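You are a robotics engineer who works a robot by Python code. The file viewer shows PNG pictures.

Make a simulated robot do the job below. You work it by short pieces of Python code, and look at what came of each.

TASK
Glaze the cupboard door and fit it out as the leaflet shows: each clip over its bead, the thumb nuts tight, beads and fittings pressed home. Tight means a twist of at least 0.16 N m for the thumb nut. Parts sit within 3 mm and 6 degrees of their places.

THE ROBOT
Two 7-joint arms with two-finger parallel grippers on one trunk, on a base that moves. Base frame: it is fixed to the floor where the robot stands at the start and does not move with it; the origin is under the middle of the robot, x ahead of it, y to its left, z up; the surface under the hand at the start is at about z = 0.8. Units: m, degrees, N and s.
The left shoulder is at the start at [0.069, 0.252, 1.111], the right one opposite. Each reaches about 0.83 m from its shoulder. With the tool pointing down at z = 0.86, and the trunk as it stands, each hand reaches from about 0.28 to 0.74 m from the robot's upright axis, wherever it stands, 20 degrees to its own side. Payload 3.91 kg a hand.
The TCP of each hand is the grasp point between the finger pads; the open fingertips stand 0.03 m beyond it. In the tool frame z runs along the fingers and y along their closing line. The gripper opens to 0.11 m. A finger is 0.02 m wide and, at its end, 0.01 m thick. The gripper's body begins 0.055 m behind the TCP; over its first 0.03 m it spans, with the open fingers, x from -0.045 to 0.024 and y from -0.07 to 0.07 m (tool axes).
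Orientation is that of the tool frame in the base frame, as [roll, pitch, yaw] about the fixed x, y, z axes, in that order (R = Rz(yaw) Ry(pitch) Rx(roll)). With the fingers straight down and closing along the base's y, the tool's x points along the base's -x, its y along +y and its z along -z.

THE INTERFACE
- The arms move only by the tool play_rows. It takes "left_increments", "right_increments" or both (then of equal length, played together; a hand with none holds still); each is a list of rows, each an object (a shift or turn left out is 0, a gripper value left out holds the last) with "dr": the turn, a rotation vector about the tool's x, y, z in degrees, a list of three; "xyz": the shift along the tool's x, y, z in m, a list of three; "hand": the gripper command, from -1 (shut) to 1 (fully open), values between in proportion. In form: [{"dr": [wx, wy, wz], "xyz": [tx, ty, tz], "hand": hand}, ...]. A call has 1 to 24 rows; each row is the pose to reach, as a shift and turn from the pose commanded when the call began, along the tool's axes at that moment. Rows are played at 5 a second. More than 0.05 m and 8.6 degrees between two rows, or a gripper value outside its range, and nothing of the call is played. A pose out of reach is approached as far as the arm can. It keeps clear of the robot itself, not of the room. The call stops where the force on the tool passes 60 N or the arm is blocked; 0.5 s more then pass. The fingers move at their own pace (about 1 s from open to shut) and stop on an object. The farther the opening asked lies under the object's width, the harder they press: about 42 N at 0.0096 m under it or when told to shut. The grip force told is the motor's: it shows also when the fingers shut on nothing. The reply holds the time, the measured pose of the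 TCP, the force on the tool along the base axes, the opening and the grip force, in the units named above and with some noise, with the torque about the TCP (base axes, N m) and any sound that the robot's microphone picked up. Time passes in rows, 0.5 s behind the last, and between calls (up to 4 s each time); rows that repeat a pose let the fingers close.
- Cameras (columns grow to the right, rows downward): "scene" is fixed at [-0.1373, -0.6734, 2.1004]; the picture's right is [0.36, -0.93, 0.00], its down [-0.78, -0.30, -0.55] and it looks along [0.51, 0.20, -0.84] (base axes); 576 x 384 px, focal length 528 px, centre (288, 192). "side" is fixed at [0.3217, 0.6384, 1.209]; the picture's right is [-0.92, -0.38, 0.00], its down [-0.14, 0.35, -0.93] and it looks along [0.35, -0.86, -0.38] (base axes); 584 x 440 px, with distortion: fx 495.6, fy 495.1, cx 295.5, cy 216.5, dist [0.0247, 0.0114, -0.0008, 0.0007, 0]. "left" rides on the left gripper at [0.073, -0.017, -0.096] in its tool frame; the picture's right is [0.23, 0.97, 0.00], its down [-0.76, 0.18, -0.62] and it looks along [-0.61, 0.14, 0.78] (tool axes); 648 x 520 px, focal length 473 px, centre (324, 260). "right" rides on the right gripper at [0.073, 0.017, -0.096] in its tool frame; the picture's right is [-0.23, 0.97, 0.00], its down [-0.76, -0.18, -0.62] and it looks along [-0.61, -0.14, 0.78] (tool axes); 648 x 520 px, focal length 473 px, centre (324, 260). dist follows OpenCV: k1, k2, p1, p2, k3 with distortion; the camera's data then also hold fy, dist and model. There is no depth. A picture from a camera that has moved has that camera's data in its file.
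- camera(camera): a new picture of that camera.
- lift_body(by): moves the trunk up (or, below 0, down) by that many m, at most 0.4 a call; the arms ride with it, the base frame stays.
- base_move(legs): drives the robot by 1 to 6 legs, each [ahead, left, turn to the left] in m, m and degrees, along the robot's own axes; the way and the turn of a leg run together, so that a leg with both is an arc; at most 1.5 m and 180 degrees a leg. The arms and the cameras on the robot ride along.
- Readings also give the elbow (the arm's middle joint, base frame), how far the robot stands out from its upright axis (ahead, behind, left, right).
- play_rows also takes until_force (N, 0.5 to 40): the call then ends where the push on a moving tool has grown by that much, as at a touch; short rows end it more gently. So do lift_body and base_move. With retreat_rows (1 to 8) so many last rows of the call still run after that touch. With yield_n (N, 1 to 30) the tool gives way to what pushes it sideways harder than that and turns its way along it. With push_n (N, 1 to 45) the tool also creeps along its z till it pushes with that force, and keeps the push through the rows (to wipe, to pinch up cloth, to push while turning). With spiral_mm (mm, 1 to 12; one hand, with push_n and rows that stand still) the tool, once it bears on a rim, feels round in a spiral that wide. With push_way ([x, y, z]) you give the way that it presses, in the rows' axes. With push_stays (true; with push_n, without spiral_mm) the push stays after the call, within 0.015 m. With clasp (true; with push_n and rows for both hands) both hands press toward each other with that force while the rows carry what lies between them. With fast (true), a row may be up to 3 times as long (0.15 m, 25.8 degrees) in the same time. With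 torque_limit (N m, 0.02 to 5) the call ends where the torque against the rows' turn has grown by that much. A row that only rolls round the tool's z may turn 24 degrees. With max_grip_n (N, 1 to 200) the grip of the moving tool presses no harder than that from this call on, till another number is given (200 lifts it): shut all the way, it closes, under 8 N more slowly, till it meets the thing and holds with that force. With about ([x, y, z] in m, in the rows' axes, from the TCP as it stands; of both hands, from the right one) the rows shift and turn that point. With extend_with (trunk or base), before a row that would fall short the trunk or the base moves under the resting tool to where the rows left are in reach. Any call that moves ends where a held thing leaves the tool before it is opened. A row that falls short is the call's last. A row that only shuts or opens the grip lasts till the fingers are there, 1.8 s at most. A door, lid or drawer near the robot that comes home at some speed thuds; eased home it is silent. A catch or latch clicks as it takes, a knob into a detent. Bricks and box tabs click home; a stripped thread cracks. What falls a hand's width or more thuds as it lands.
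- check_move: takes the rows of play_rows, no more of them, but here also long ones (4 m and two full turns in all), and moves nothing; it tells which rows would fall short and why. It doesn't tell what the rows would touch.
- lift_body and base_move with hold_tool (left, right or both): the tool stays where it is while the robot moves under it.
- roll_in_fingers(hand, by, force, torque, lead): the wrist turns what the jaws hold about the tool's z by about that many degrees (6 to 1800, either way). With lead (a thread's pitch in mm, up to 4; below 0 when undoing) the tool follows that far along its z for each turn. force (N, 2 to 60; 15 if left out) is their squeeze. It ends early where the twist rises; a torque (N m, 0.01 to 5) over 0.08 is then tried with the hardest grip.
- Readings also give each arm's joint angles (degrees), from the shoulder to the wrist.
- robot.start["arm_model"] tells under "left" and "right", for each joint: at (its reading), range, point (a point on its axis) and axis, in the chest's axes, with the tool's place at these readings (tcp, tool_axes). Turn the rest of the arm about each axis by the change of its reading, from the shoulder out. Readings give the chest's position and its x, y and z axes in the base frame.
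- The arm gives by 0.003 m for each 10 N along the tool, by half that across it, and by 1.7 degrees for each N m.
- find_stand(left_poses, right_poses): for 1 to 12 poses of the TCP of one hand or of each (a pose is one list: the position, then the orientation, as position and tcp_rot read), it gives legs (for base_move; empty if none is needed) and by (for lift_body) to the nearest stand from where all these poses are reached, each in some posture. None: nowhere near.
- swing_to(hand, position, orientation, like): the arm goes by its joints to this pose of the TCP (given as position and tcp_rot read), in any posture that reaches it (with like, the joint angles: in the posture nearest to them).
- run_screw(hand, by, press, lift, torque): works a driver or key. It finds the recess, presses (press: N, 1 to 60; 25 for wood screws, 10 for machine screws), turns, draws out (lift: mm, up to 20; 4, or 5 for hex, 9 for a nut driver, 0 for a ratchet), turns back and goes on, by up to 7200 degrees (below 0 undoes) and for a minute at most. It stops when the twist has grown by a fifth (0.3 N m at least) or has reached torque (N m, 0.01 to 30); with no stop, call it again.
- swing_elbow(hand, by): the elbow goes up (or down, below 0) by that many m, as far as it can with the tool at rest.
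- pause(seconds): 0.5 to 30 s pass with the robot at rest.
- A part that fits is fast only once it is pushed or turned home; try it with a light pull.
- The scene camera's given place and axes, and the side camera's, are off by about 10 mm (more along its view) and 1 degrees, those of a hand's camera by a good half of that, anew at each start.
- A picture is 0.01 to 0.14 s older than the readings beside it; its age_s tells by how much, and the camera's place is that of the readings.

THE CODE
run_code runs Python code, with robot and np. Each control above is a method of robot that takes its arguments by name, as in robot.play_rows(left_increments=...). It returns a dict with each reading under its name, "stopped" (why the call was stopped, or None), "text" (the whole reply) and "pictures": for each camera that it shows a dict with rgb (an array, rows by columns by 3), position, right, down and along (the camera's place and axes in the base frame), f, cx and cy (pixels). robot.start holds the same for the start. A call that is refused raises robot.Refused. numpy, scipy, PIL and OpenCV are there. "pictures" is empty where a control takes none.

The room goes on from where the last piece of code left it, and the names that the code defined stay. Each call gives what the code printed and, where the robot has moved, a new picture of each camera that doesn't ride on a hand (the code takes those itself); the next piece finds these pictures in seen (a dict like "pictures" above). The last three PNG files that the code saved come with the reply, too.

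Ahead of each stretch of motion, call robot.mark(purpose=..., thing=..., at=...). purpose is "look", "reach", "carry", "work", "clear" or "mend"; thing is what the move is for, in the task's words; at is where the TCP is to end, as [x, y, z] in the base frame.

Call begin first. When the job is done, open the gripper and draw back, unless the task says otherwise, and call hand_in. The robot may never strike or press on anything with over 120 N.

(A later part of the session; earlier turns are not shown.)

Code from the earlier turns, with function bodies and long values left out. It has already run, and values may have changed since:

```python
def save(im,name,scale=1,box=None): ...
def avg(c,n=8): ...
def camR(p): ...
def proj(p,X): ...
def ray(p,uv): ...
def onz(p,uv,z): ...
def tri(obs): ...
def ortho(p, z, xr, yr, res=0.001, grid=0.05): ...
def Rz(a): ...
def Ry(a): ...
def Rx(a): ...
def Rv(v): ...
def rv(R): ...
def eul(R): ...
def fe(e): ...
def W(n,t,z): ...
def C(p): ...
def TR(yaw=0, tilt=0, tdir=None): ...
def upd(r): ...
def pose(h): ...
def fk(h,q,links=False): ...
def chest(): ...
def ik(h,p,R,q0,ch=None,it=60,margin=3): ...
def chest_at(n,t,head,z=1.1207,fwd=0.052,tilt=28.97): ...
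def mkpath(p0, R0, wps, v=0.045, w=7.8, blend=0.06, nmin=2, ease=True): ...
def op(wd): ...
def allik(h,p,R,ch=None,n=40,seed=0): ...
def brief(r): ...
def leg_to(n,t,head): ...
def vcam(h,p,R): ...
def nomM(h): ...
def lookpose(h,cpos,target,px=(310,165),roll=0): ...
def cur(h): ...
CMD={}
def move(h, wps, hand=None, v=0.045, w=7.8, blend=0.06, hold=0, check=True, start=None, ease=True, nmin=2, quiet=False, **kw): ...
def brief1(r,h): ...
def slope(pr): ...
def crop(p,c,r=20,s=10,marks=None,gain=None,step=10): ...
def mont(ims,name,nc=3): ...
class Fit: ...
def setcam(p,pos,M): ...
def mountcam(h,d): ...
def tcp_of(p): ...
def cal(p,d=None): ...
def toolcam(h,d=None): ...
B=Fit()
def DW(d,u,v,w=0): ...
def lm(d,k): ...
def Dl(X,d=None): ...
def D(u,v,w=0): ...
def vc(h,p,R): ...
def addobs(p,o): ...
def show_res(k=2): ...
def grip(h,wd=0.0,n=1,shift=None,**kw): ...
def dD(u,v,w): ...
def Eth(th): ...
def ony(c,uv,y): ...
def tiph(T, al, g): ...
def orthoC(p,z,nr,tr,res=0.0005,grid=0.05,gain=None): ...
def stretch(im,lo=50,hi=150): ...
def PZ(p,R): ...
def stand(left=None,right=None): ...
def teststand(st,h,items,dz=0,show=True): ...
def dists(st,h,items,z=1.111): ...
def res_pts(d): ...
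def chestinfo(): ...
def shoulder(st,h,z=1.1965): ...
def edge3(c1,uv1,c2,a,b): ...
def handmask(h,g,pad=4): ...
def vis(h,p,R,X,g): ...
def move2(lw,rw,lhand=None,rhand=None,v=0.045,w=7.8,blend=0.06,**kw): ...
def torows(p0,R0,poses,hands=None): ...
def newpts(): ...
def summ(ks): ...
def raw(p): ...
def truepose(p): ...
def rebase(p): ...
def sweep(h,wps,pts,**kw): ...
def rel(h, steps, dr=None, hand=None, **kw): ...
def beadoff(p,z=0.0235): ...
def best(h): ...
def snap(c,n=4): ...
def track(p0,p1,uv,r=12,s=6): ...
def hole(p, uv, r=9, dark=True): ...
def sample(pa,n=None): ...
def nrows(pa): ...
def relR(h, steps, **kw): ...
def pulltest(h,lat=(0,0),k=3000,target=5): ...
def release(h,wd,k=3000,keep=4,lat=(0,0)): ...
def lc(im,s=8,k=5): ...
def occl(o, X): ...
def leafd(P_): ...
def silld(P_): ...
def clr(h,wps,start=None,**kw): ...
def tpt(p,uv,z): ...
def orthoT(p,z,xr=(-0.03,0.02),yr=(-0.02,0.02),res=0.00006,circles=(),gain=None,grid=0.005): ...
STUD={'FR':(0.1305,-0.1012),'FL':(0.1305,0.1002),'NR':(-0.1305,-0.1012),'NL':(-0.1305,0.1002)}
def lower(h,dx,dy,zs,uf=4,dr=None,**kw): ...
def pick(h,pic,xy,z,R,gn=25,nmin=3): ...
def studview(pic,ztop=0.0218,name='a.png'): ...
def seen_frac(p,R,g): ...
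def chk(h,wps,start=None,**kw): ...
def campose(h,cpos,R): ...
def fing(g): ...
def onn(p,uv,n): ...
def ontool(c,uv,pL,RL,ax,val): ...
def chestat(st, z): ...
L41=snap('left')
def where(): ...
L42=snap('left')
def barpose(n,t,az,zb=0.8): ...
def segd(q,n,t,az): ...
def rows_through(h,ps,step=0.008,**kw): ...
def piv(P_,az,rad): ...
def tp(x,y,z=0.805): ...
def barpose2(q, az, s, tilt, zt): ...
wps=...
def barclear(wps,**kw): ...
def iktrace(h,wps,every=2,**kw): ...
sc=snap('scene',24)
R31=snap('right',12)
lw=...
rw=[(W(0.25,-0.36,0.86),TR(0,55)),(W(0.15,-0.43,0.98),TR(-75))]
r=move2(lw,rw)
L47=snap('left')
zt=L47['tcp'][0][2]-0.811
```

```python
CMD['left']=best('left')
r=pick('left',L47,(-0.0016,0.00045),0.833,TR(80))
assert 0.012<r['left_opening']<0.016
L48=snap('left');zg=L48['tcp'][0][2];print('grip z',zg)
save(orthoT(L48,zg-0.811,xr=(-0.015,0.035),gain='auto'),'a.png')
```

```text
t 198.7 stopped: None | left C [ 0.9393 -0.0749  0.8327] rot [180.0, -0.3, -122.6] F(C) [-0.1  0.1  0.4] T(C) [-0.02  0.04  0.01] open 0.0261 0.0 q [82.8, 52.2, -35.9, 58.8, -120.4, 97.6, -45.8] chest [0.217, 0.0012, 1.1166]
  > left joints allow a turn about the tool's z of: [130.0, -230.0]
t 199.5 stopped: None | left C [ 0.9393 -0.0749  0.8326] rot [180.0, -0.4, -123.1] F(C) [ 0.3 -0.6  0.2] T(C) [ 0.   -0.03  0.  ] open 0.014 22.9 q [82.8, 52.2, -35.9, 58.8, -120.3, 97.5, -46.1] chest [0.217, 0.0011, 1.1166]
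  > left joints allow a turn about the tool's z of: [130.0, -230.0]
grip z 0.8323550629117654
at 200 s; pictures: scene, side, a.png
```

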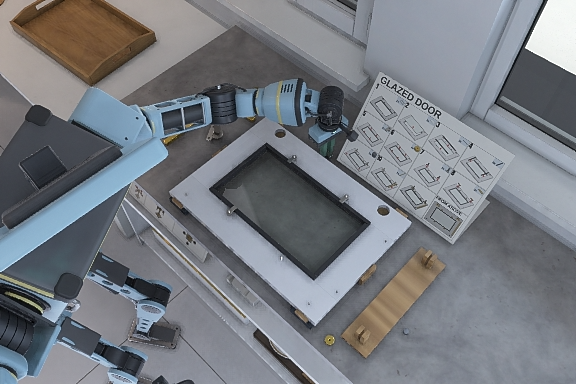

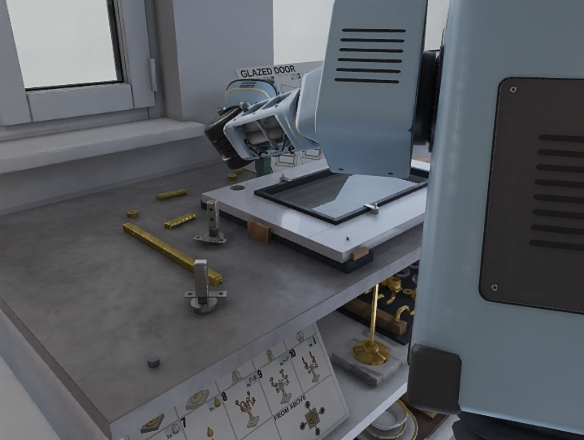

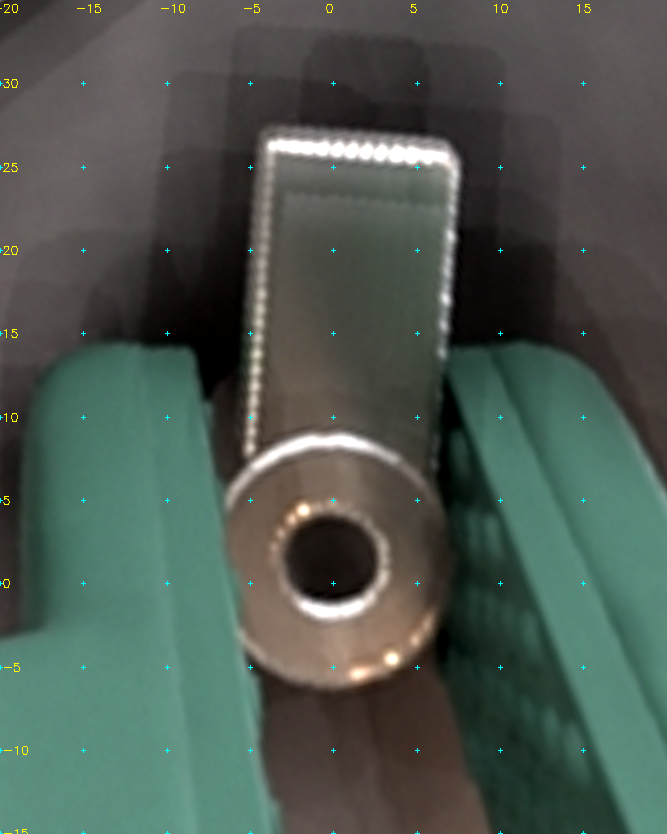

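```python
wps=[(CMD['left'][0]+W(-0.003,0.003,0.062),TR(81)),(W(0.72,-0.17,0.915),TR(140)),(D(-0.1317,-0.1053,0.064),TR(183.9))]
clr('left',wps);iktrace('left',wps,every=4)
robot.mark(purpose='carry',thing='clip',at=[float(x) for x in D(*STUD['NR'],0.033)])
r=move('left',wps,hold=1);SH=where()
L49=snap('left');w_=Dl(L49['tcp'][0])[2];print(Dl(L49['tcp'][0]).round(4))
mont([orthoT(L49,0.0214,xr=(-0.015,0.035),yr=(-0.015,0.015),gain='auto'),orthoT(L49,w_,xr=(-0.012,0.012),yr=(-0.012,0.008),res=0.00003,gain='auto',circles=[(0,0,0.0025)])],'a.png',2)
```

```text
min leaflet (np.float64(0.41), 0.013) min sill/wall (np.float64(0.41), 0.121) rows 17
0.41 [  85.   53.  -36.   61. -120.  101.  -45.] 0.0 0.0 elbow [0.74 0.16 1.01]
1.46 [  82.   51.  -32.   84. -117.  112.    4.] 0.0 0.0 elbow [0.74 0.16 0.99]
1.97 [  88.   47.  -45.   96. -110.  112.   55.] 0.0 0.0 elbow [0.73 0.12 1.  ]
2.64 [  91.   36.  -53.  100. -110.  112.  100.] 0.0 0.0 elbow [0.71 0.06 0.99]
3.0 [  93.   28.  -56.   98. -111.  112.  123.] 0.0 0.0 elbow [0.68 0.02 0.99]
t 203.2 stopped: None | left C [ 0.5689 -0.2437  0.9032] rot [179.5, 0.0, -19.3] F(C) [ 0.3 -0.2  0.2] T(C) [ 0.04  0.01 -0.01] open 0.014 22.4 q [103.9, 33.3, -71.8, 99.1, -101.6, 101.0, 126.2] chest [0.2173, 0.0014, 1.1158]
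  > left joints allow a turn about the tool's z of: [300.0, -50.0]
base [0.173 0.132] -59.9 {'left': array([0.427, 0.197, 1.106]), 'right': array([-0.01 , -0.056,  1.106])} elbows [0.71 0.03 1.04] [-0.15 -0.35  1.19]
[-0.1324 -0.1034  0.0645]
at 203 s; pictures: scene, side, a.png
```

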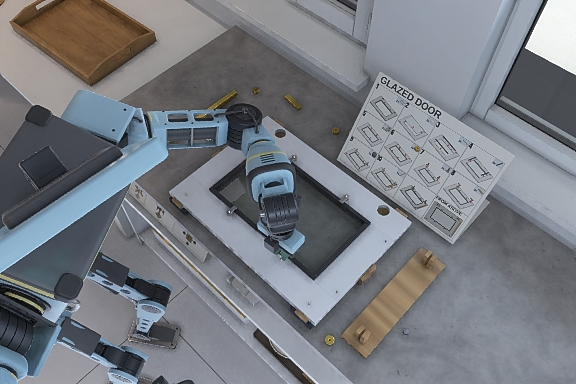

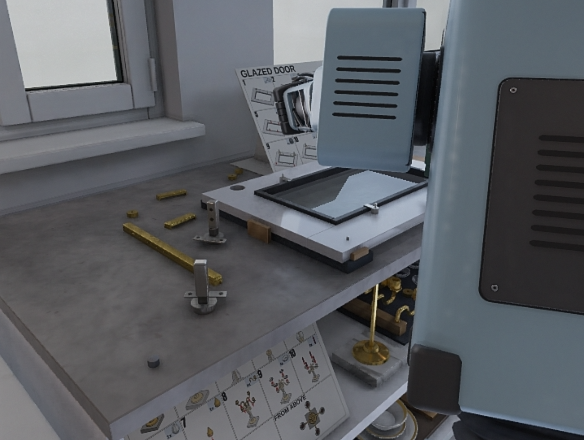

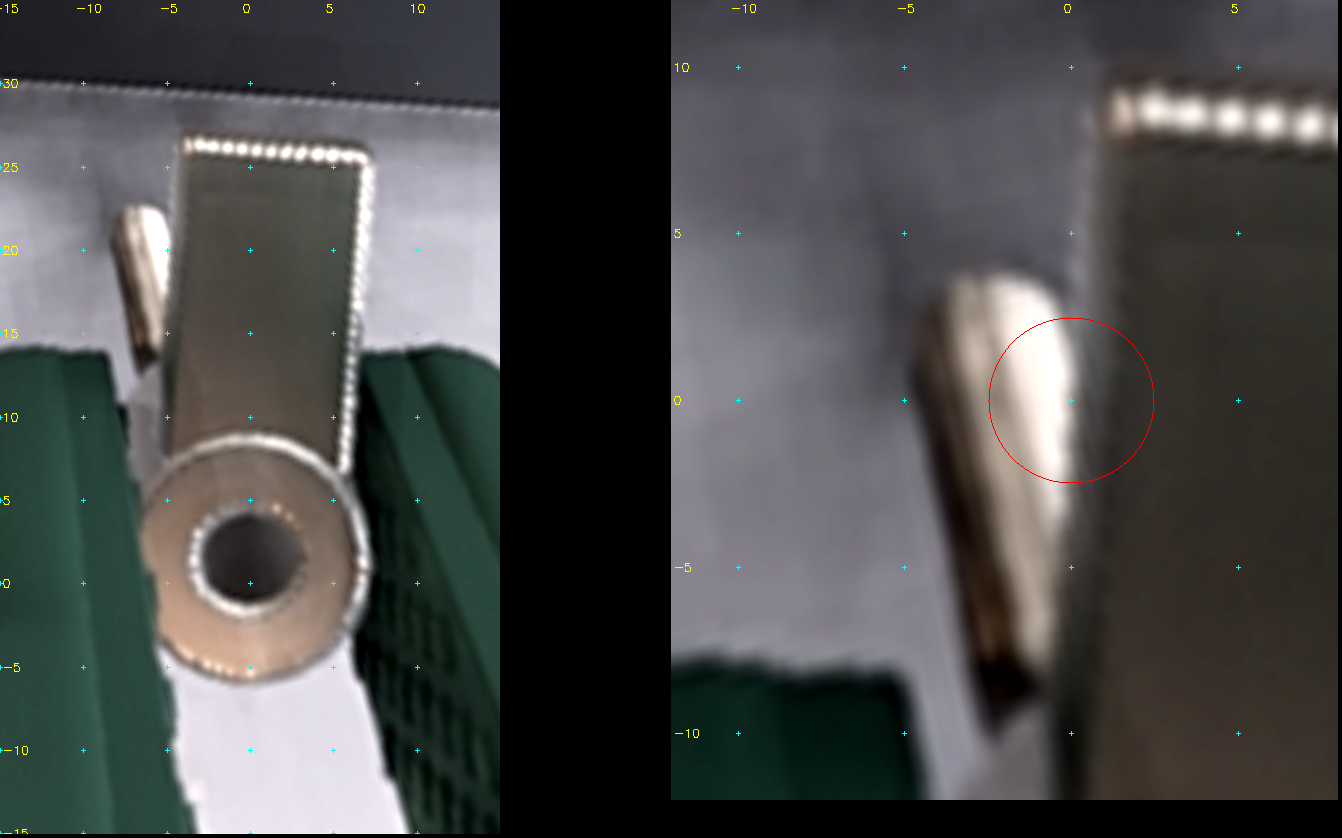

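```python
r=lower('left',0.0001,-0.0024,[0.002,0.005,0.008,0.011,0.015,0.020,0.025,0.029,0.032,0.034],uf=5)
L50=snap('left');w_=Dl(L50['tcp'][0])[2]
mont([orthoT(L50,0.0214,xr=(-0.015,0.035),yr=(-0.02,0.02),gain='auto'),orthoT(L50,w_,xr=(-0.012,0.012),yr=(-0.012,0.008),res=0.00003,gain='auto',circles=[(0.0014,0,0.0025)])],'a.png',2)
```

```text
t 205.8 stopped: stopped in row 10 (left hand): the force on the tool changed by as much as was asked; the commanded pose now lies on the row's line, as far along as the tool got | left C [ 0.5698 -0.2406  0.8719] rot [179.6, 0.0, -19.3] F(C) [ 1.  -0.9  0. ] T(C) [ 0.02 -0.   -0.03] open 0.0139 22.5 q [101.1, 33.7, -73.1, 99.1, -104.2, 98.3, 125.5] chest [0.2173, 0.0014, 1.1158]
  > left joints allow a turn about the tool's z of: [300.0, -50.0]
  > stopped in row 10 (left hand): the force on the tool changed by as much as was asked; the commanded pose now lies on the row's line, as far along as the tool got
   door-local [-0.1312 -0.1011  0.0343]
at 206 s; pictures: scene, side, a.png
```

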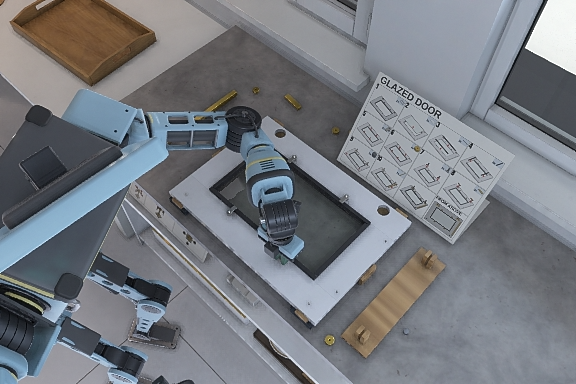

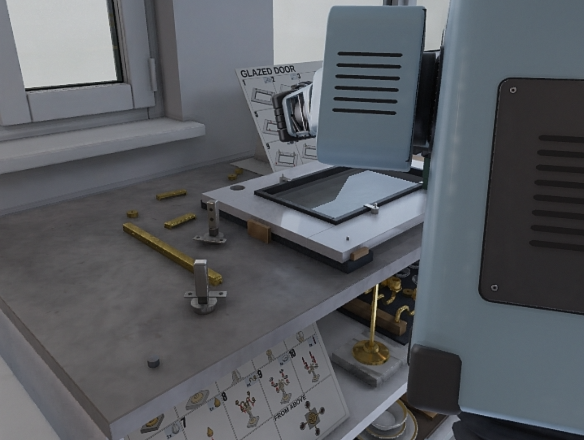

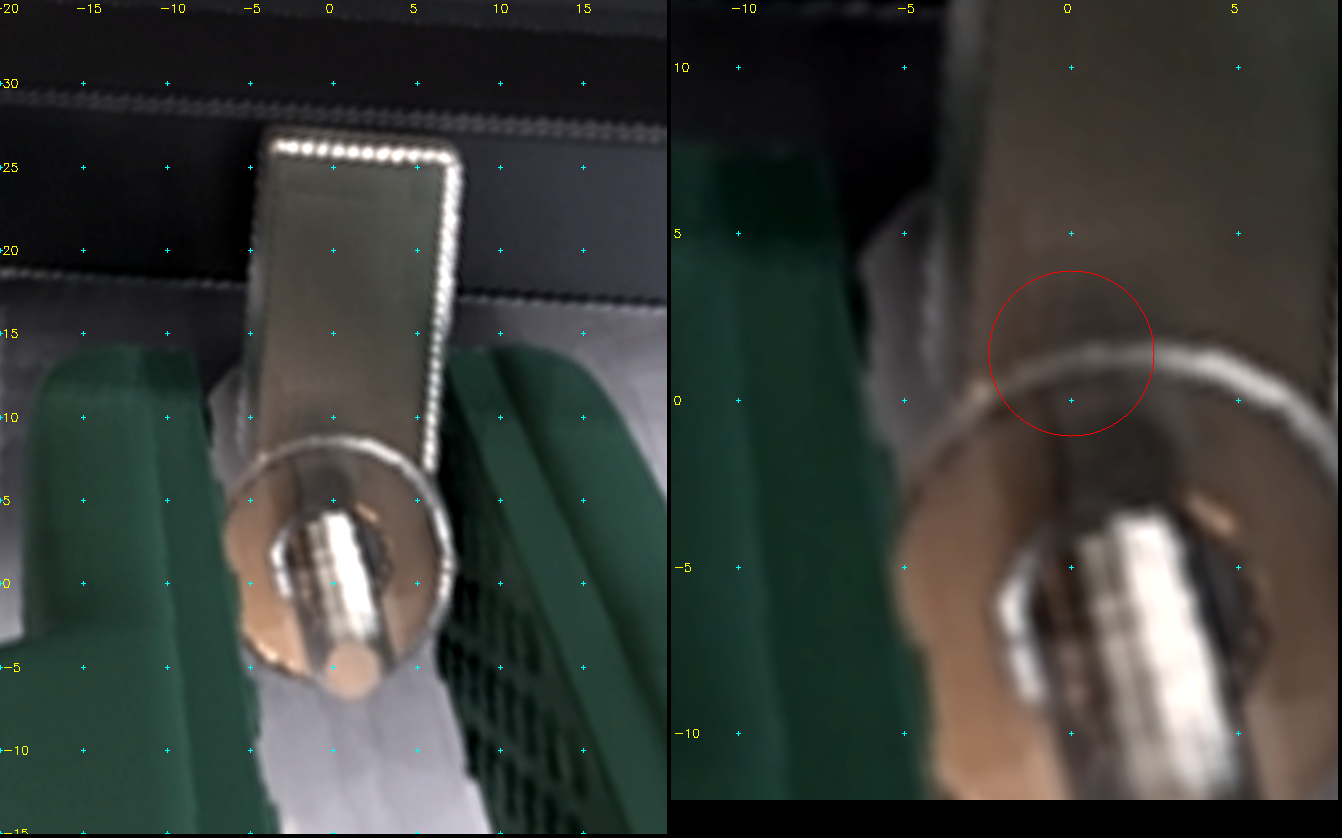

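```python
robot.mark(purpose='clear',thing='clip',at=[float(x) for x in CMD['left'][0]+[0,0,0.04]])
r=grip('left',0.036);CMD['left']=best('left')
uvA,_=hole(L42,(291,251.5),5);addobs(L42,{'nutA':tuple(uvA)});uvA2,_=hole(L41,(177.5,21),5);addobs(L41,{'nutA':tuple(uvA2)})
uvB,_=hole(L47,(100,234),7);addobs(L47,{'nutB':tuple(uvB)});B.solve(res_pts);show_res(3)
for k in 'ABCD': print(k,C(B.v['nut'+k]))
nA=C(B.v['nutA'])
wps=[(CMD['left'][0]+[0,0,0.045],TR(184)),(W(0.90,0.19,0.915),TR(182)),(W(nA[0],nA[1],0.86),TR(180))]
robot.mark(purpose='reach',thing='thumb nut',at=[float(x) for x in W(nA[0],nA[1],0.833)])
r=move('left',wps);SH=where()
L51=snap('left');zt=L51['tcp'][0][2]-nA[2];print(C(L51['tcp'][0]))
mont([orthoT(L51,zt,xr=(-0.02,0.025),gain='auto',circles=[(0,0,0.012)]),orthoT(L51,L51['tcp'][0][2]-0.80,xr=(-0.02,0.025),gain='auto',circles=[(0,0,0.012)])],'a.png',2)
```

```text
t 206.4 stopped: None | left C [ 0.5699 -0.2406  0.8719] rot [179.7, -0.1, -18.8] F(C) [-0.7 -0.5 -0.4] T(C) [-0.03  0.02 -0.03] open 0.0359 0.0 q [101.0, 33.7, -73.0, 99.1, -104.3, 98.3, 126.0] chest [0.2173, 0.0014, 1.1158]
  > left joints allow a turn about the tool's z of: [300.0, -50.0]
88 {'nutA': [0.0, -0.1]} [-0.0002 -0.0002 -0.0002 -0.0112  0.0102  0.0025]
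87 {'nutA': [-0.0, 0.1]} [ 0.0001  0.0008  0.0002  0.0271 -0.0088  0.0134]
100 {'nutB': [0.0, -0.0]} [-0.0003 -0.     -0.0002 -0.0003  0.0085 -0.0004]
A [0.9717 0.2667 0.8099]
B [ 1.0233 -0.0414  0.8089]
C [ 1.0529 -0.0866  0.8089]
D [ 0.5048 -0.4681  0.8105]
t 210.5 stopped: None | left C [0.9734 0.2649 0.8589] rot [-179.9, -0.1, -23.0] F(C) [ 0.8  0.3 -1.2] T(C) [0.01 0.03 0.02] open 0.0359 0.1 q [90.4, 100.5, -80.5, 71.3, -79.0, 73.9, 29.5] chest [0.217, 0.0023, 1.1194]
  > left joints allow a turn about the tool's z of: [200.0, -140.0]
base [0.173 0.132] -59.9 {'left': array([0.426, 0.197, 1.11 ]), 'right': array([-0.01 , -0.055,  1.11 ])} elbows [0.7  0.38 1.13] [-0.15 -0.35  1.2 ]
[0.9736 0.2654 0.8582]
at 210 s; pictures: scene, side, a.png
```

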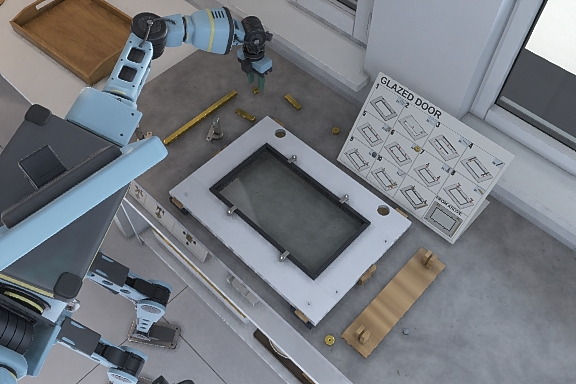

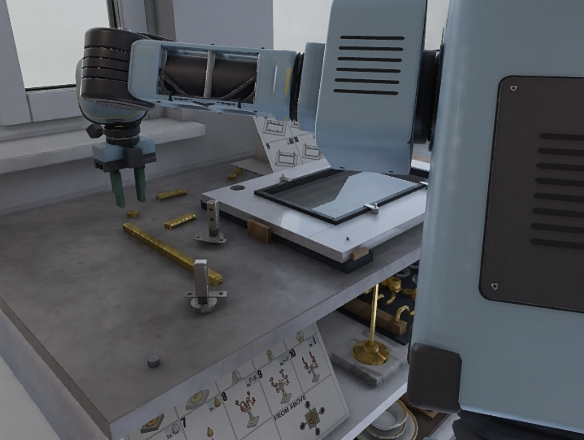

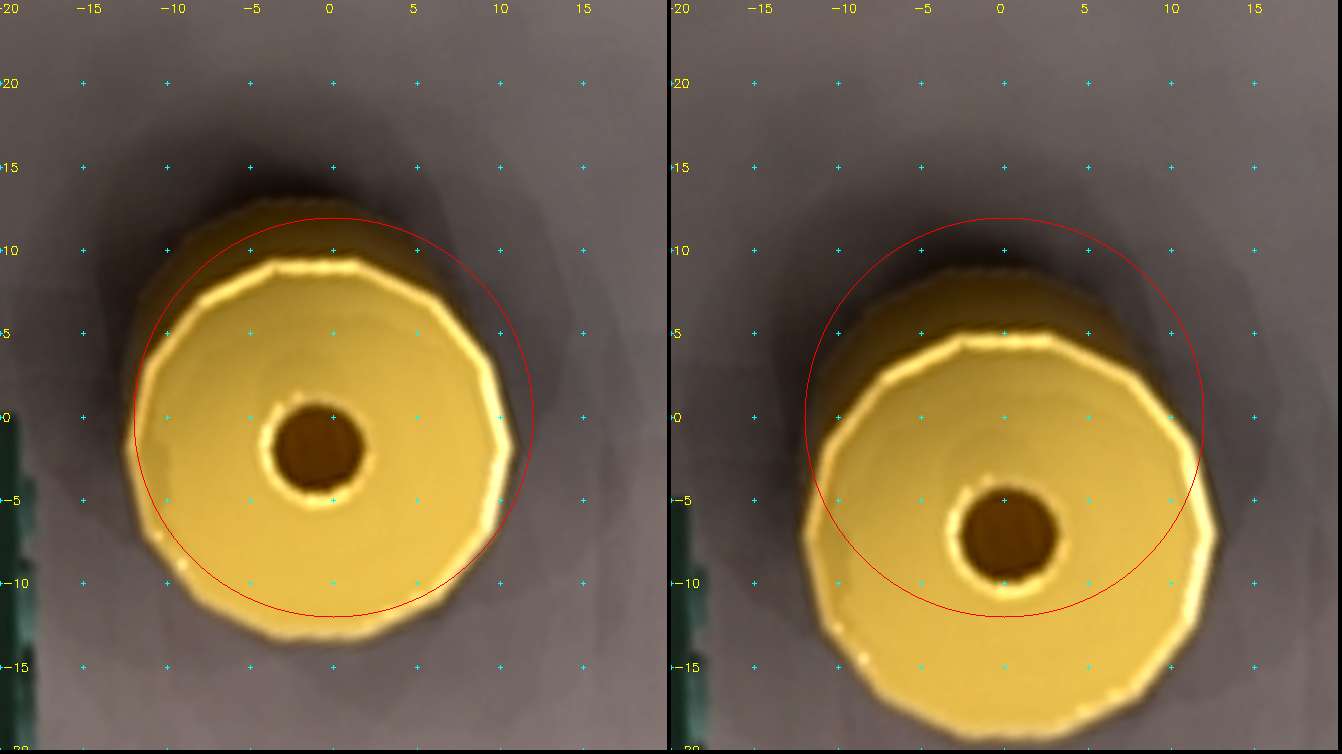

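```python
CMD['left']=best('left')
r=pick('left',L51,(-0.0024,-0.0007),0.8322,TR(192))
assert 0.020<r['left_opening']<0.025
L52=snap('left');zg=L52['tcp'][0][2];print('grip z',zg)
wps=[(CMD['left'][0]+[0,0,0.07],TR(192)),(W(0.80,0.09,0.92),TR(186)),(D(*STUD['NL'],0.074),TR(180))]
sweep('left',wps,[(0,0,0.0322)]);iktrace('left',wps,every=4);chk('left',wps)
save(orthoT(L52,zg-0.8085,xr=(-0.02,0.025),gain='auto'),'a.png')
```

```text
t 211.5 stopped: None | left C [0.9705 0.2651 0.8334] rot [-179.8, -0.2, -10.8] F(C) [-1.  -0.8  1. ] T(C) [-0.04  0.01  0.01] open 0.0359 0.0 q [88.1, 99.6, -83.0, 71.1, -77.1, 69.5, 41.4] chest [0.2171, 0.0023, 1.1194]
  > left joints allow a turn about the tool's z of: [210.0, -130.0]
t 212.6 stopped: None | left C [0.9705 0.2652 0.8333] rot [-179.8, -0.2, -10.7] F(C) [ 0.2  0.3 -0.4] T(C) [-0.01 -0.02  0.01] open 0.0221 24.7 q [88.1, 99.6, -83.0, 71.1, -77.1, 69.5, 41.4] chest [0.2171, 0.0024, 1.1194]
  > left joints allow a turn about the tool's z of: [210.0, -130.0]
grip z 0.8332785205205151
0.38 [[0.971, 0.266, 0.826]]
1.05 [[0.956, 0.251, 0.862]]
1.25 [[0.928, 0.221, 0.875]]
1.43 [[0.897, 0.19, 0.878]]
1.61 [[0.866, 0.158, 0.881]]
1.79 [[0.836, 0.127, 0.884]]
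1.97 [[0.803, 0.098, 0.886]]
2.14 [[0.767, 0.072, 0.886]]
2.31 [[0.73, 0.05, 0.885]]
2.47 [[0.691, 0.028, 0.884]]
2.64 [[0.653, 0.007, 0.882]]
2.81 [[0.615, -0.015, 0.881]]
2.92 [[0.588, -0.03, 0.88]]
2.98 [[0.575, -0.038, 0.879]]
3.0 [[0.571, -0.04, 0.879]]
0.38 [ 89. 101. -80.  72. -78.  73.  42.] 0.0 0.0 elbow [0.7  0.39 1.13]
1.61 [ 91. 105. -70. 104. -85.  81.  68.] 0.0 0.0 elbow [0.69 0.4  1.15]
2.31 [ 92.  94. -65. 128. -89.  88.  98.] 0.0 0.0 elbow [0.72 0.36 1.12]
2.92 [ 95.  68. -65. 139. -94.  98. 129.] 0.0 0.0 elbow [0.76 0.23 1.06]
3.0 [ 95.  64. -65. 140. -94. 100. 133.] 0.0 0.0 elbow [0.76 0.2  1.05]
left 15 rows: every row is in reach
at 213 s; pictures: scene, side, a.png
```

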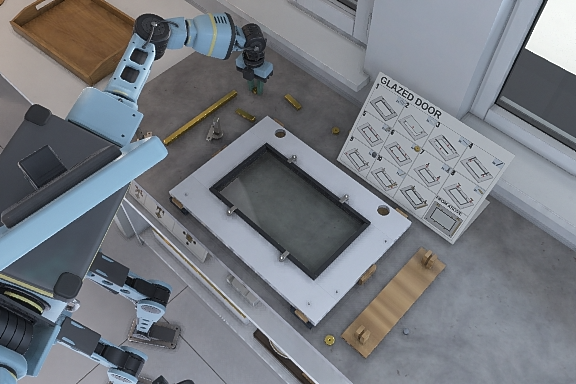

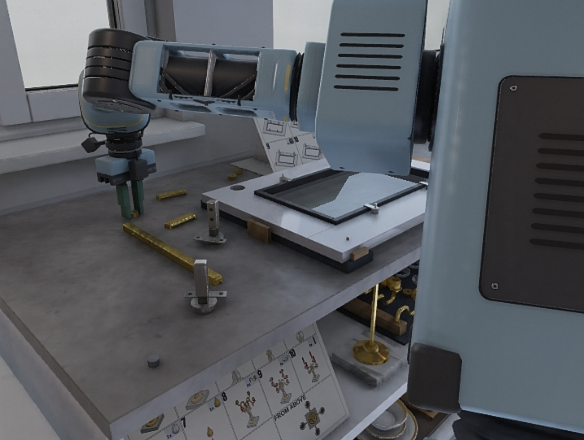

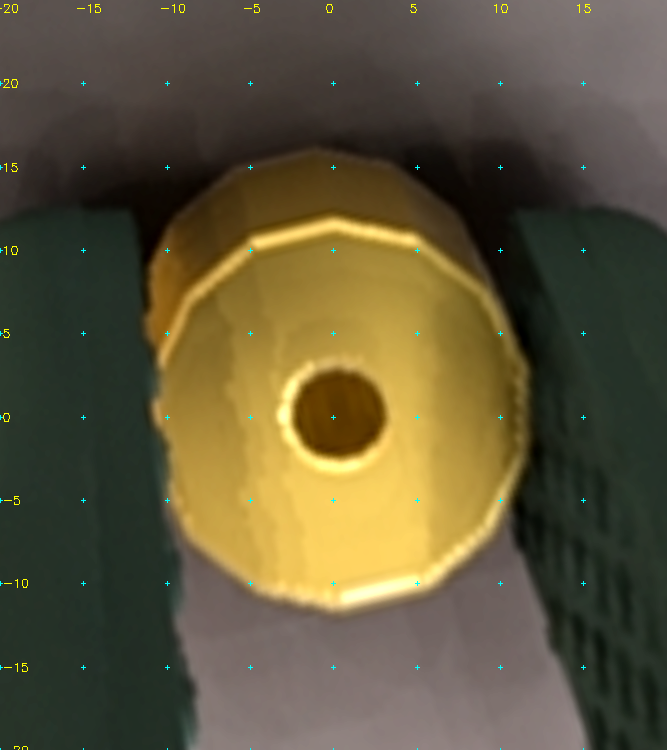

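```python
wps[-1]=(D(-0.131,0.0998,0.078),TR(180))
robot.mark(purpose='carry',thing='thumb nut',at=[float(x) for x in D(*STUD['NL'],0.052)])
r=move('left',wps,hold=1);SH=where()
def nutview(pic,ztop,name='a.png'):
    w_=Dl(pic['tcp'][0])[2];print('tcp',Dl(pic['tcp'][0]).round(4),'cmd',Dl(CMD[pic['h']][0]).round(4))
    mont([orthoT(pic,ztop,xr=(-0.015,0.03),gain='auto',yr=(-0.015,0.015)),orthoT(pic,w_-0.011,xr=(-0.01,0.03),yr=(-0.015,0.015),res=0.00005,gain='auto',circles=[(0,0,0.0025),(0,0,0.0075)])],name,2)
L53=snap('left');nutview(L53,0.0238)
```

```text
t 216.2 stopped: None | left C [ 0.5681 -0.0412  0.9172] rot [-180.0, 0.1, -22.7] F(C) [-1.2  0.  -0.2] T(C) [-0.01 -0.03  0.  ] open 0.0219 24.4 q [96.7, 63.7, -64.8, 139.9, -92.7, 100.4, 133.8] chest [0.2163, 0.0014, 1.1166]
  > left joints allow a turn about the tool's z of: [300.0, -30.0]
base [0.173 0.132] -59.9 {'left': array([0.426, 0.196, 1.107]), 'right': array([-0.01 , -0.056,  1.107])} elbows [0.76 0.2  1.05] [-0.15 -0.35  1.19]
tcp [-0.1334  0.0989  0.0796] cmd [-0.131   0.0998  0.078 ]
at 216 s; pictures: scene, side, a.png
```

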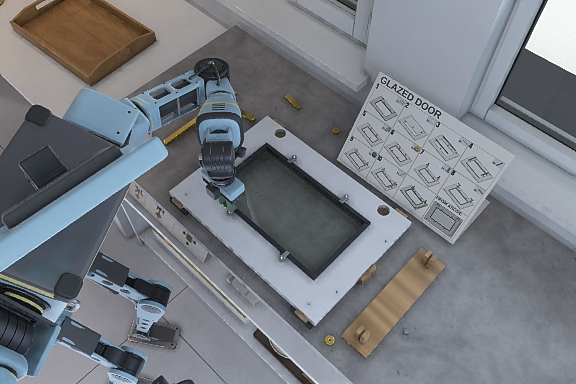

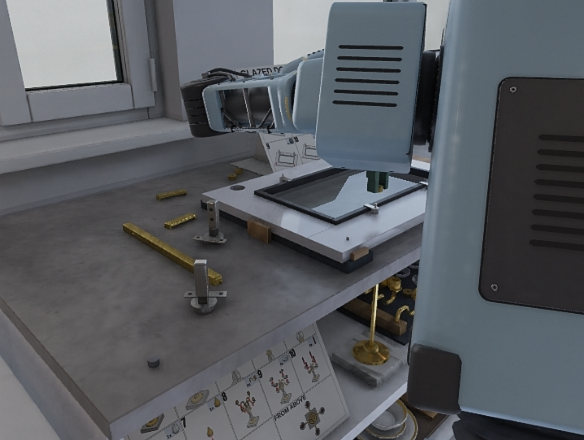

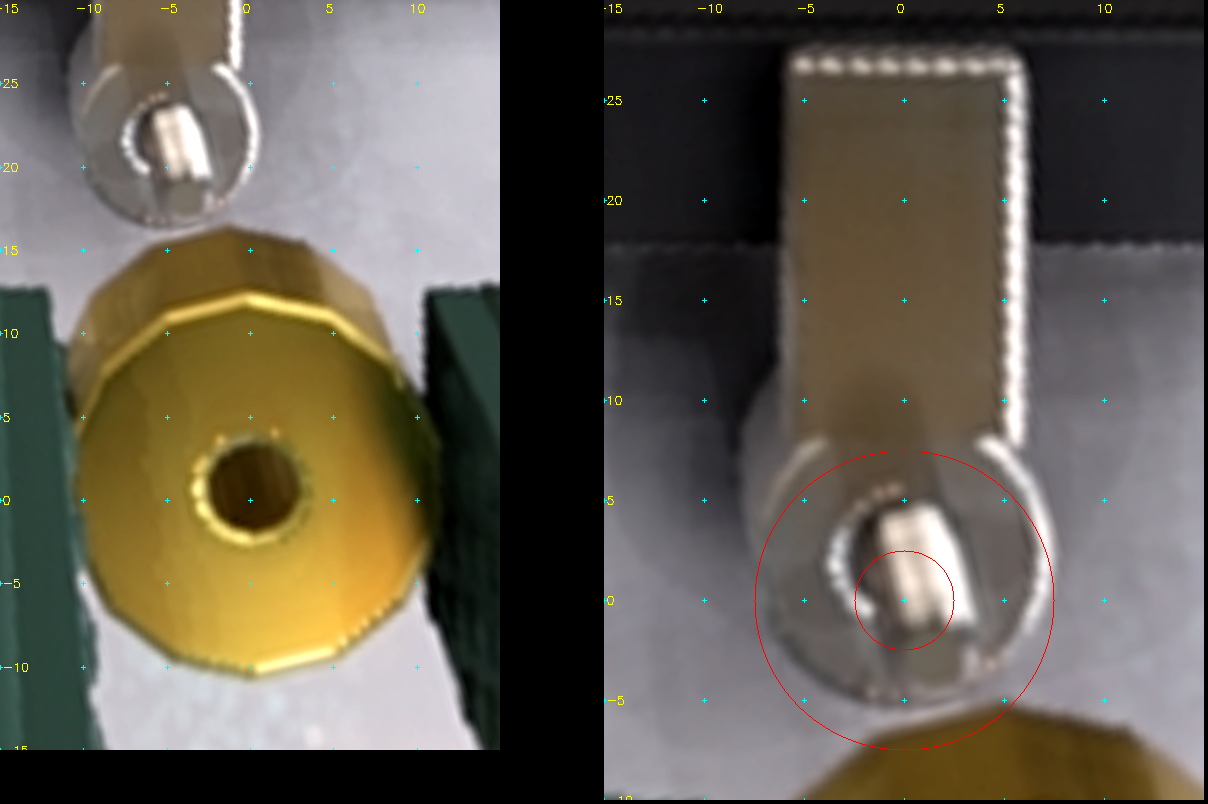

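```python
r=lower('left',0.0017,0.0,[0.004,0.009,0.014,0.018,0.021,0.023,0.025,0.027,0.029,0.031,0.033],uf=4)
L54=snap('left');nutview(L54,0.0238)
```

```text
t 218.5 stopped: stopped in row 9 (left hand): the force on the tool changed by as much as was asked; the commanded pose now lies on the row's line, as far along as the tool got | left C [ 0.5704 -0.0392  0.8924] rot [-180.0, 0.1, -22.7] F(C) [ 0.2  0.3 -0.1] T(C) [ 0.03 -0.02 -0.01] open 0.0219 24.7 q [93.3, 64.3, -66.6, 139.4, -97.3, 98.1, 132.4] chest [0.2163, 0.0014, 1.1166]
  > left joints allow a turn about the tool's z of: [300.0, -40.0]
  > stopped in row 9 (left hand): the force on the tool changed by as much as was asked; the commanded pose now lies on the row's line, as far along as the tool got
   door-local [-0.1303  0.1006  0.0557]
tcp [-0.1303  0.1006  0.0557] cmd [-0.1303  0.1006  0.0557]
at 218 s; pictures: scene, side, a.png
```

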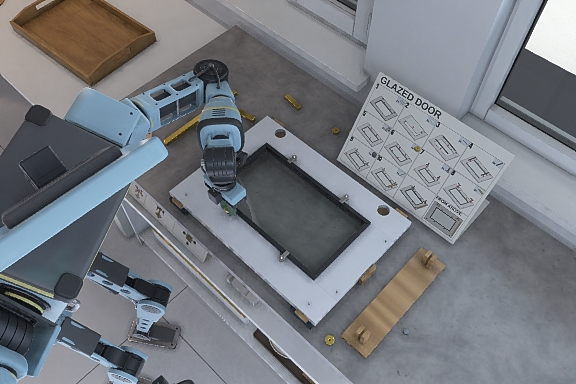

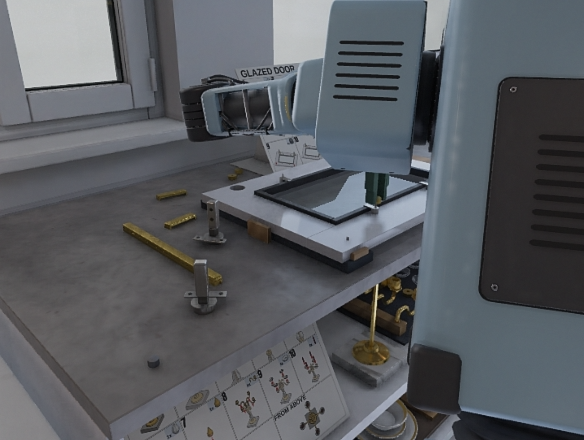

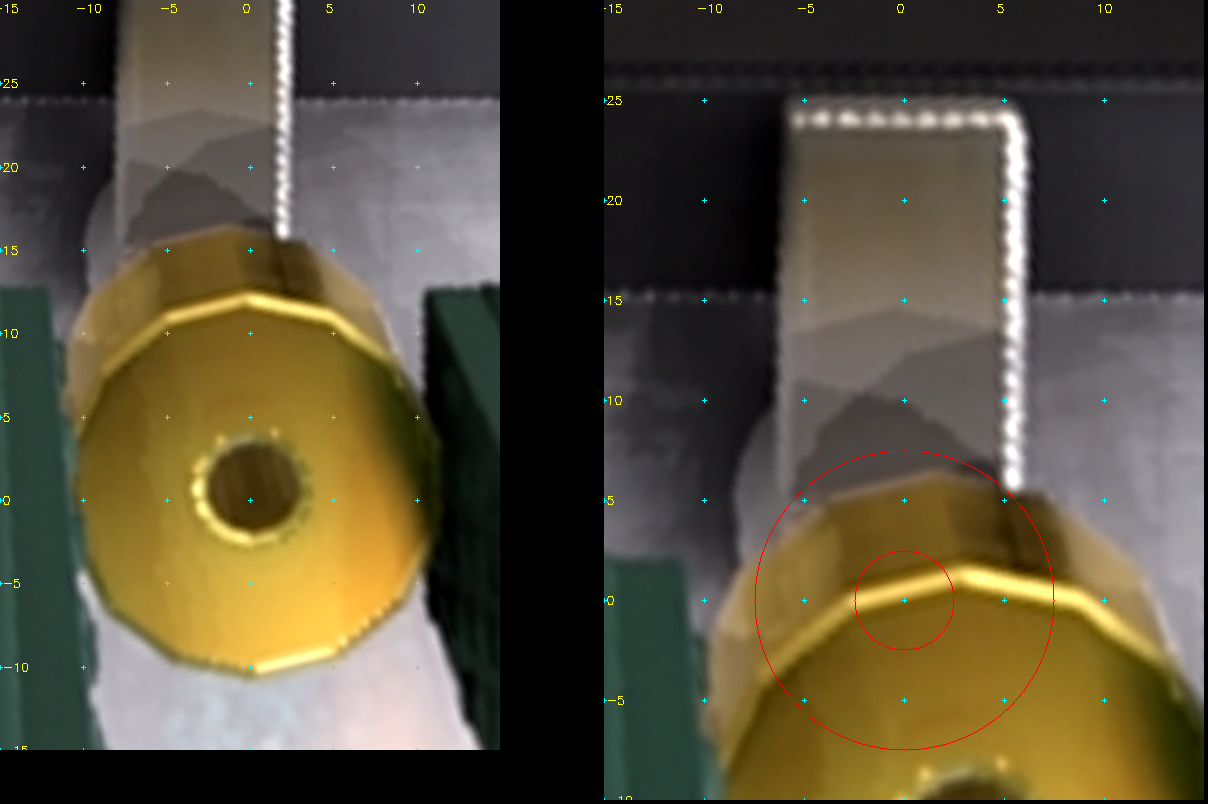

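```python
robot.mark(purpose='work',thing='thumb nut',at=[float(x) for x in D(*STUD['NL'],0.044)])
rows=[{'xyz':[-0.0006,0,0]}]*2+[{'xyz':[-0.0006,0,0],'dr':[0,0,float(a)]} for a in np.linspace(23,276,12)]
r=robot.play_rows(left_increments=rows,push_n=4,torque_limit=0.15);brief1(r,'left');CMD['left']=best('left')
L55=snap('left');nutview(L55,0.0238)
```

```text
t 222.6 stopped: None | left C [ 0.5693 -0.042   0.8874] rot [-179.9, 0.3, 60.8] F(C) [-0.5 -2.9  6.2] T(C) [-0.1  -0.03  0.02] open 0.0219 24.3 q [92.7, 64.4, -67.3, 139.3, -98.6, 97.0, -144.3] chest [0.216, 0.0013, 1.1166]
  > left joints allow a turn about the tool's z of: [20.0, -320.0]
tcp [-0.1317  0.0986  0.0492] cmd [-0.1317  0.0986  0.0492]
at 223 s; pictures: scene, side, a.png
```

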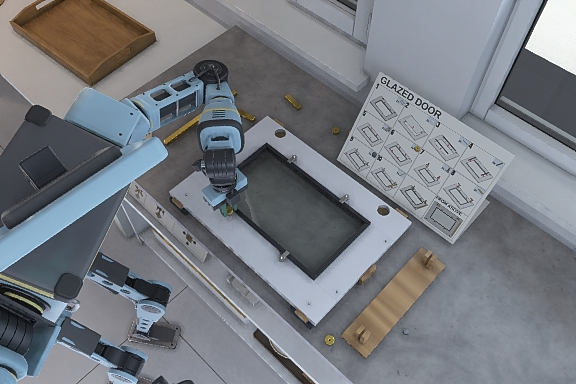

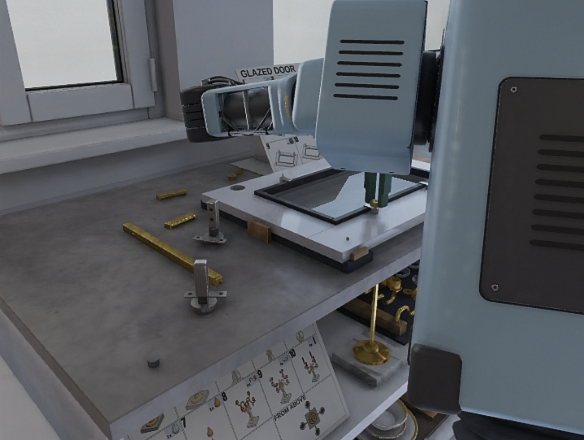

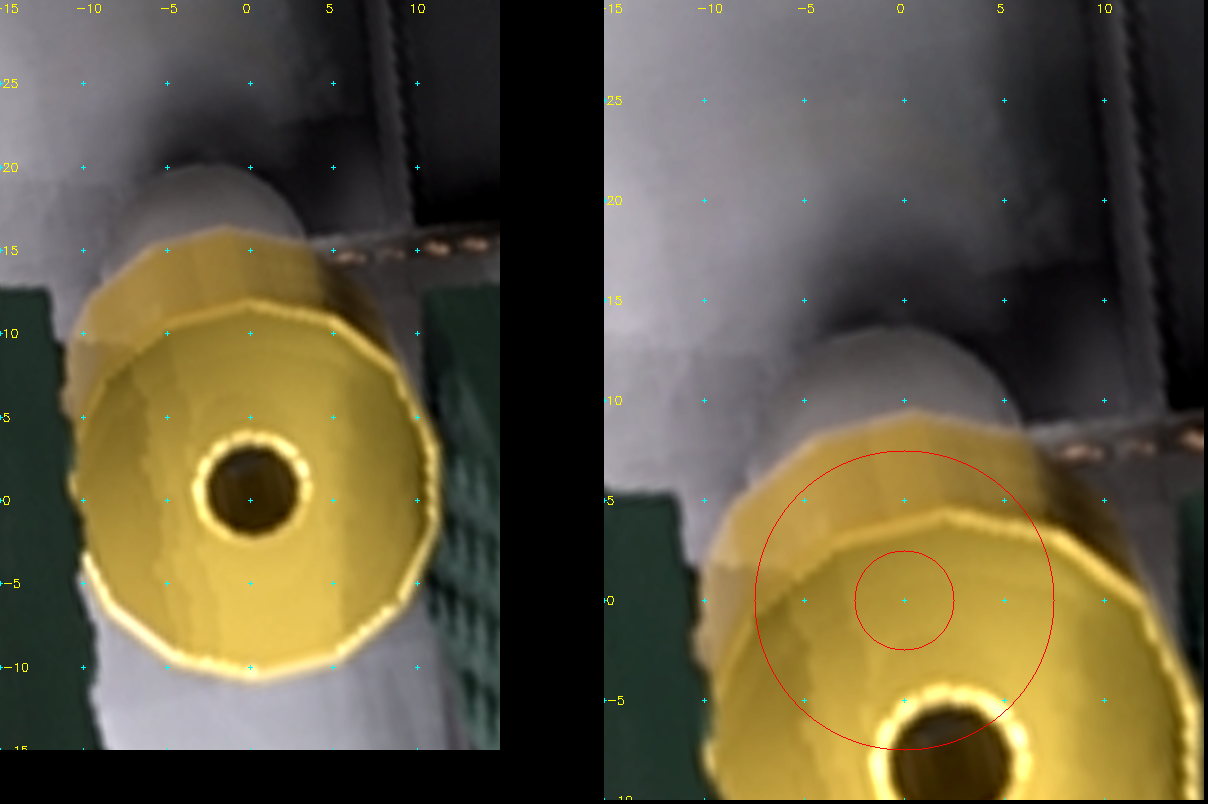

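```python
r=grip('left',0.0,n=1,shift=(0,0,-0.0015))
r=robot.roll_in_fingers(hand='left',by=720,force=15,torque=0.25,lead=1.0);brief1(r,'left');CMD['left']=best('left')
L56=snap('left');nutview(L56,0.0238)
```

```text
t 222.9 stopped: None | left C [ 0.5693 -0.0421  0.8874] rot [-179.9, 0.3, 60.8] F(C) [ 0.2 -3.5 -1.1] T(C) [-0.16 -0.01  0.03] open 0.0219 24.6 q [92.7, 64.4, -67.3, 139.4, -98.5, 97.1, -144.3] chest [0.2162, 0.001, 1.1165]
  > left joints allow a turn about the tool's z of: [20.0, -320.0]
t 267.0 stopped: None | left C [ 0.5701 -0.0409  0.8866] rot [179.9, 0.4, 60.8] F(C) [ 0.4  0.1 -0.3] T(C) [-0.01  0.02 -0.01] open 0.0352 0.0 q [77.5, 60.2, -50.1, 139.7, -101.5, 105.7, -145.7] chest [0.2163, 0.0013, 1.1164]
  > fingers rolled: 720.0
  > strokes: 5
tcp [-0.131   0.0997  0.0487] cmd [-0.131   0.0997  0.0487]
at 267 s; pictures: scene, side, a.png
```

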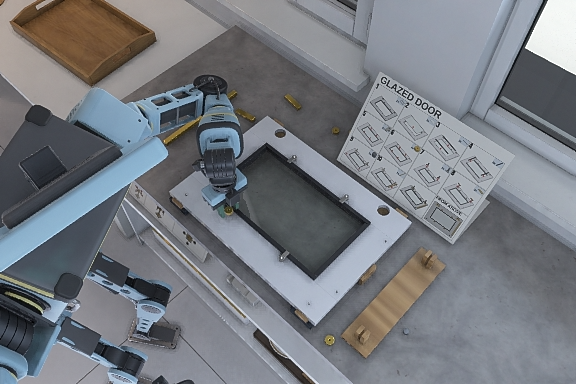

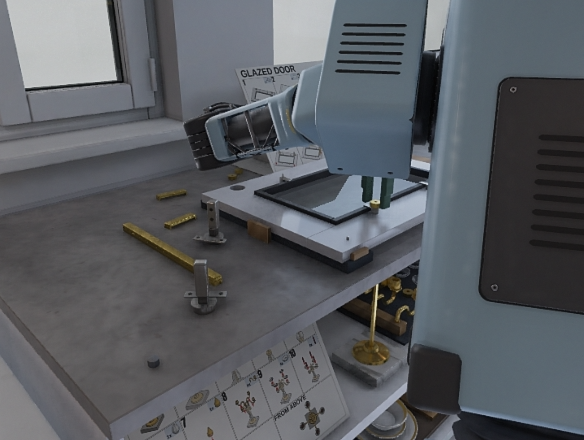

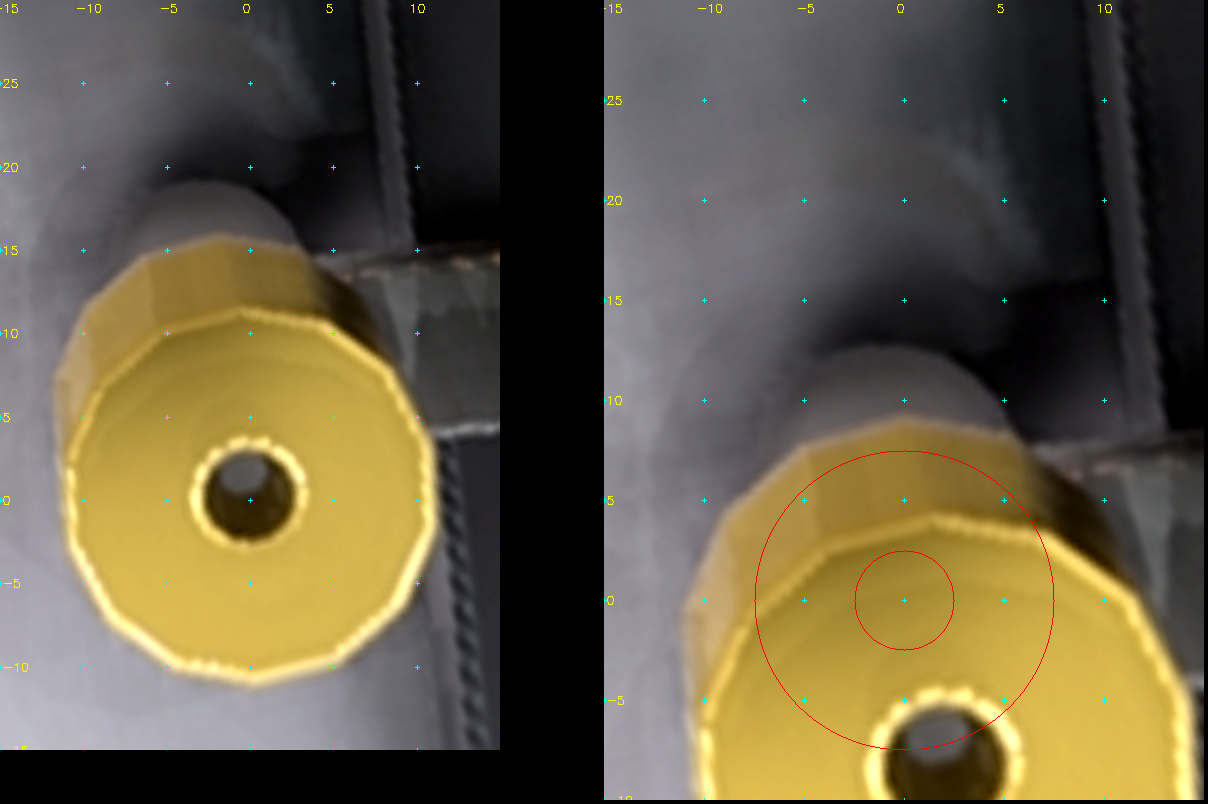

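```python
SH=where()
sd=snap('side',16)
m=proj(cal(sd),np.array([D(-0.1305,0.0998,w_) for w_ in(0,0.011,0.02,0.025)]))
mont([crop(sd,m[1],14,25,marks=m,gain='auto',step=5),orthoT(L56,0.0232,xr=(-0.005,0.007),yr=(-0.006,0.006),res=0.00002,gain='auto',grid=0.002)],'a.png',2)
rows=[{'dr':[0,0,-float(a)],'xyz':[0,0,0.0007*a/300]} for a in np.linspace(23,299,13)]
print(robot.check_move(left_increments=rows)['text'])
```

```text
base [0.173 0.132] -59.9 {'left': array([0.426, 0.196, 1.107]), 'right': array([-0.01 , -0.056,  1.107])} elbows [0.74 0.21 1.  ] [-0.15 -0.35  1.19]
every row is in reach
at 267 s; pictures: scene, side, a.png
```

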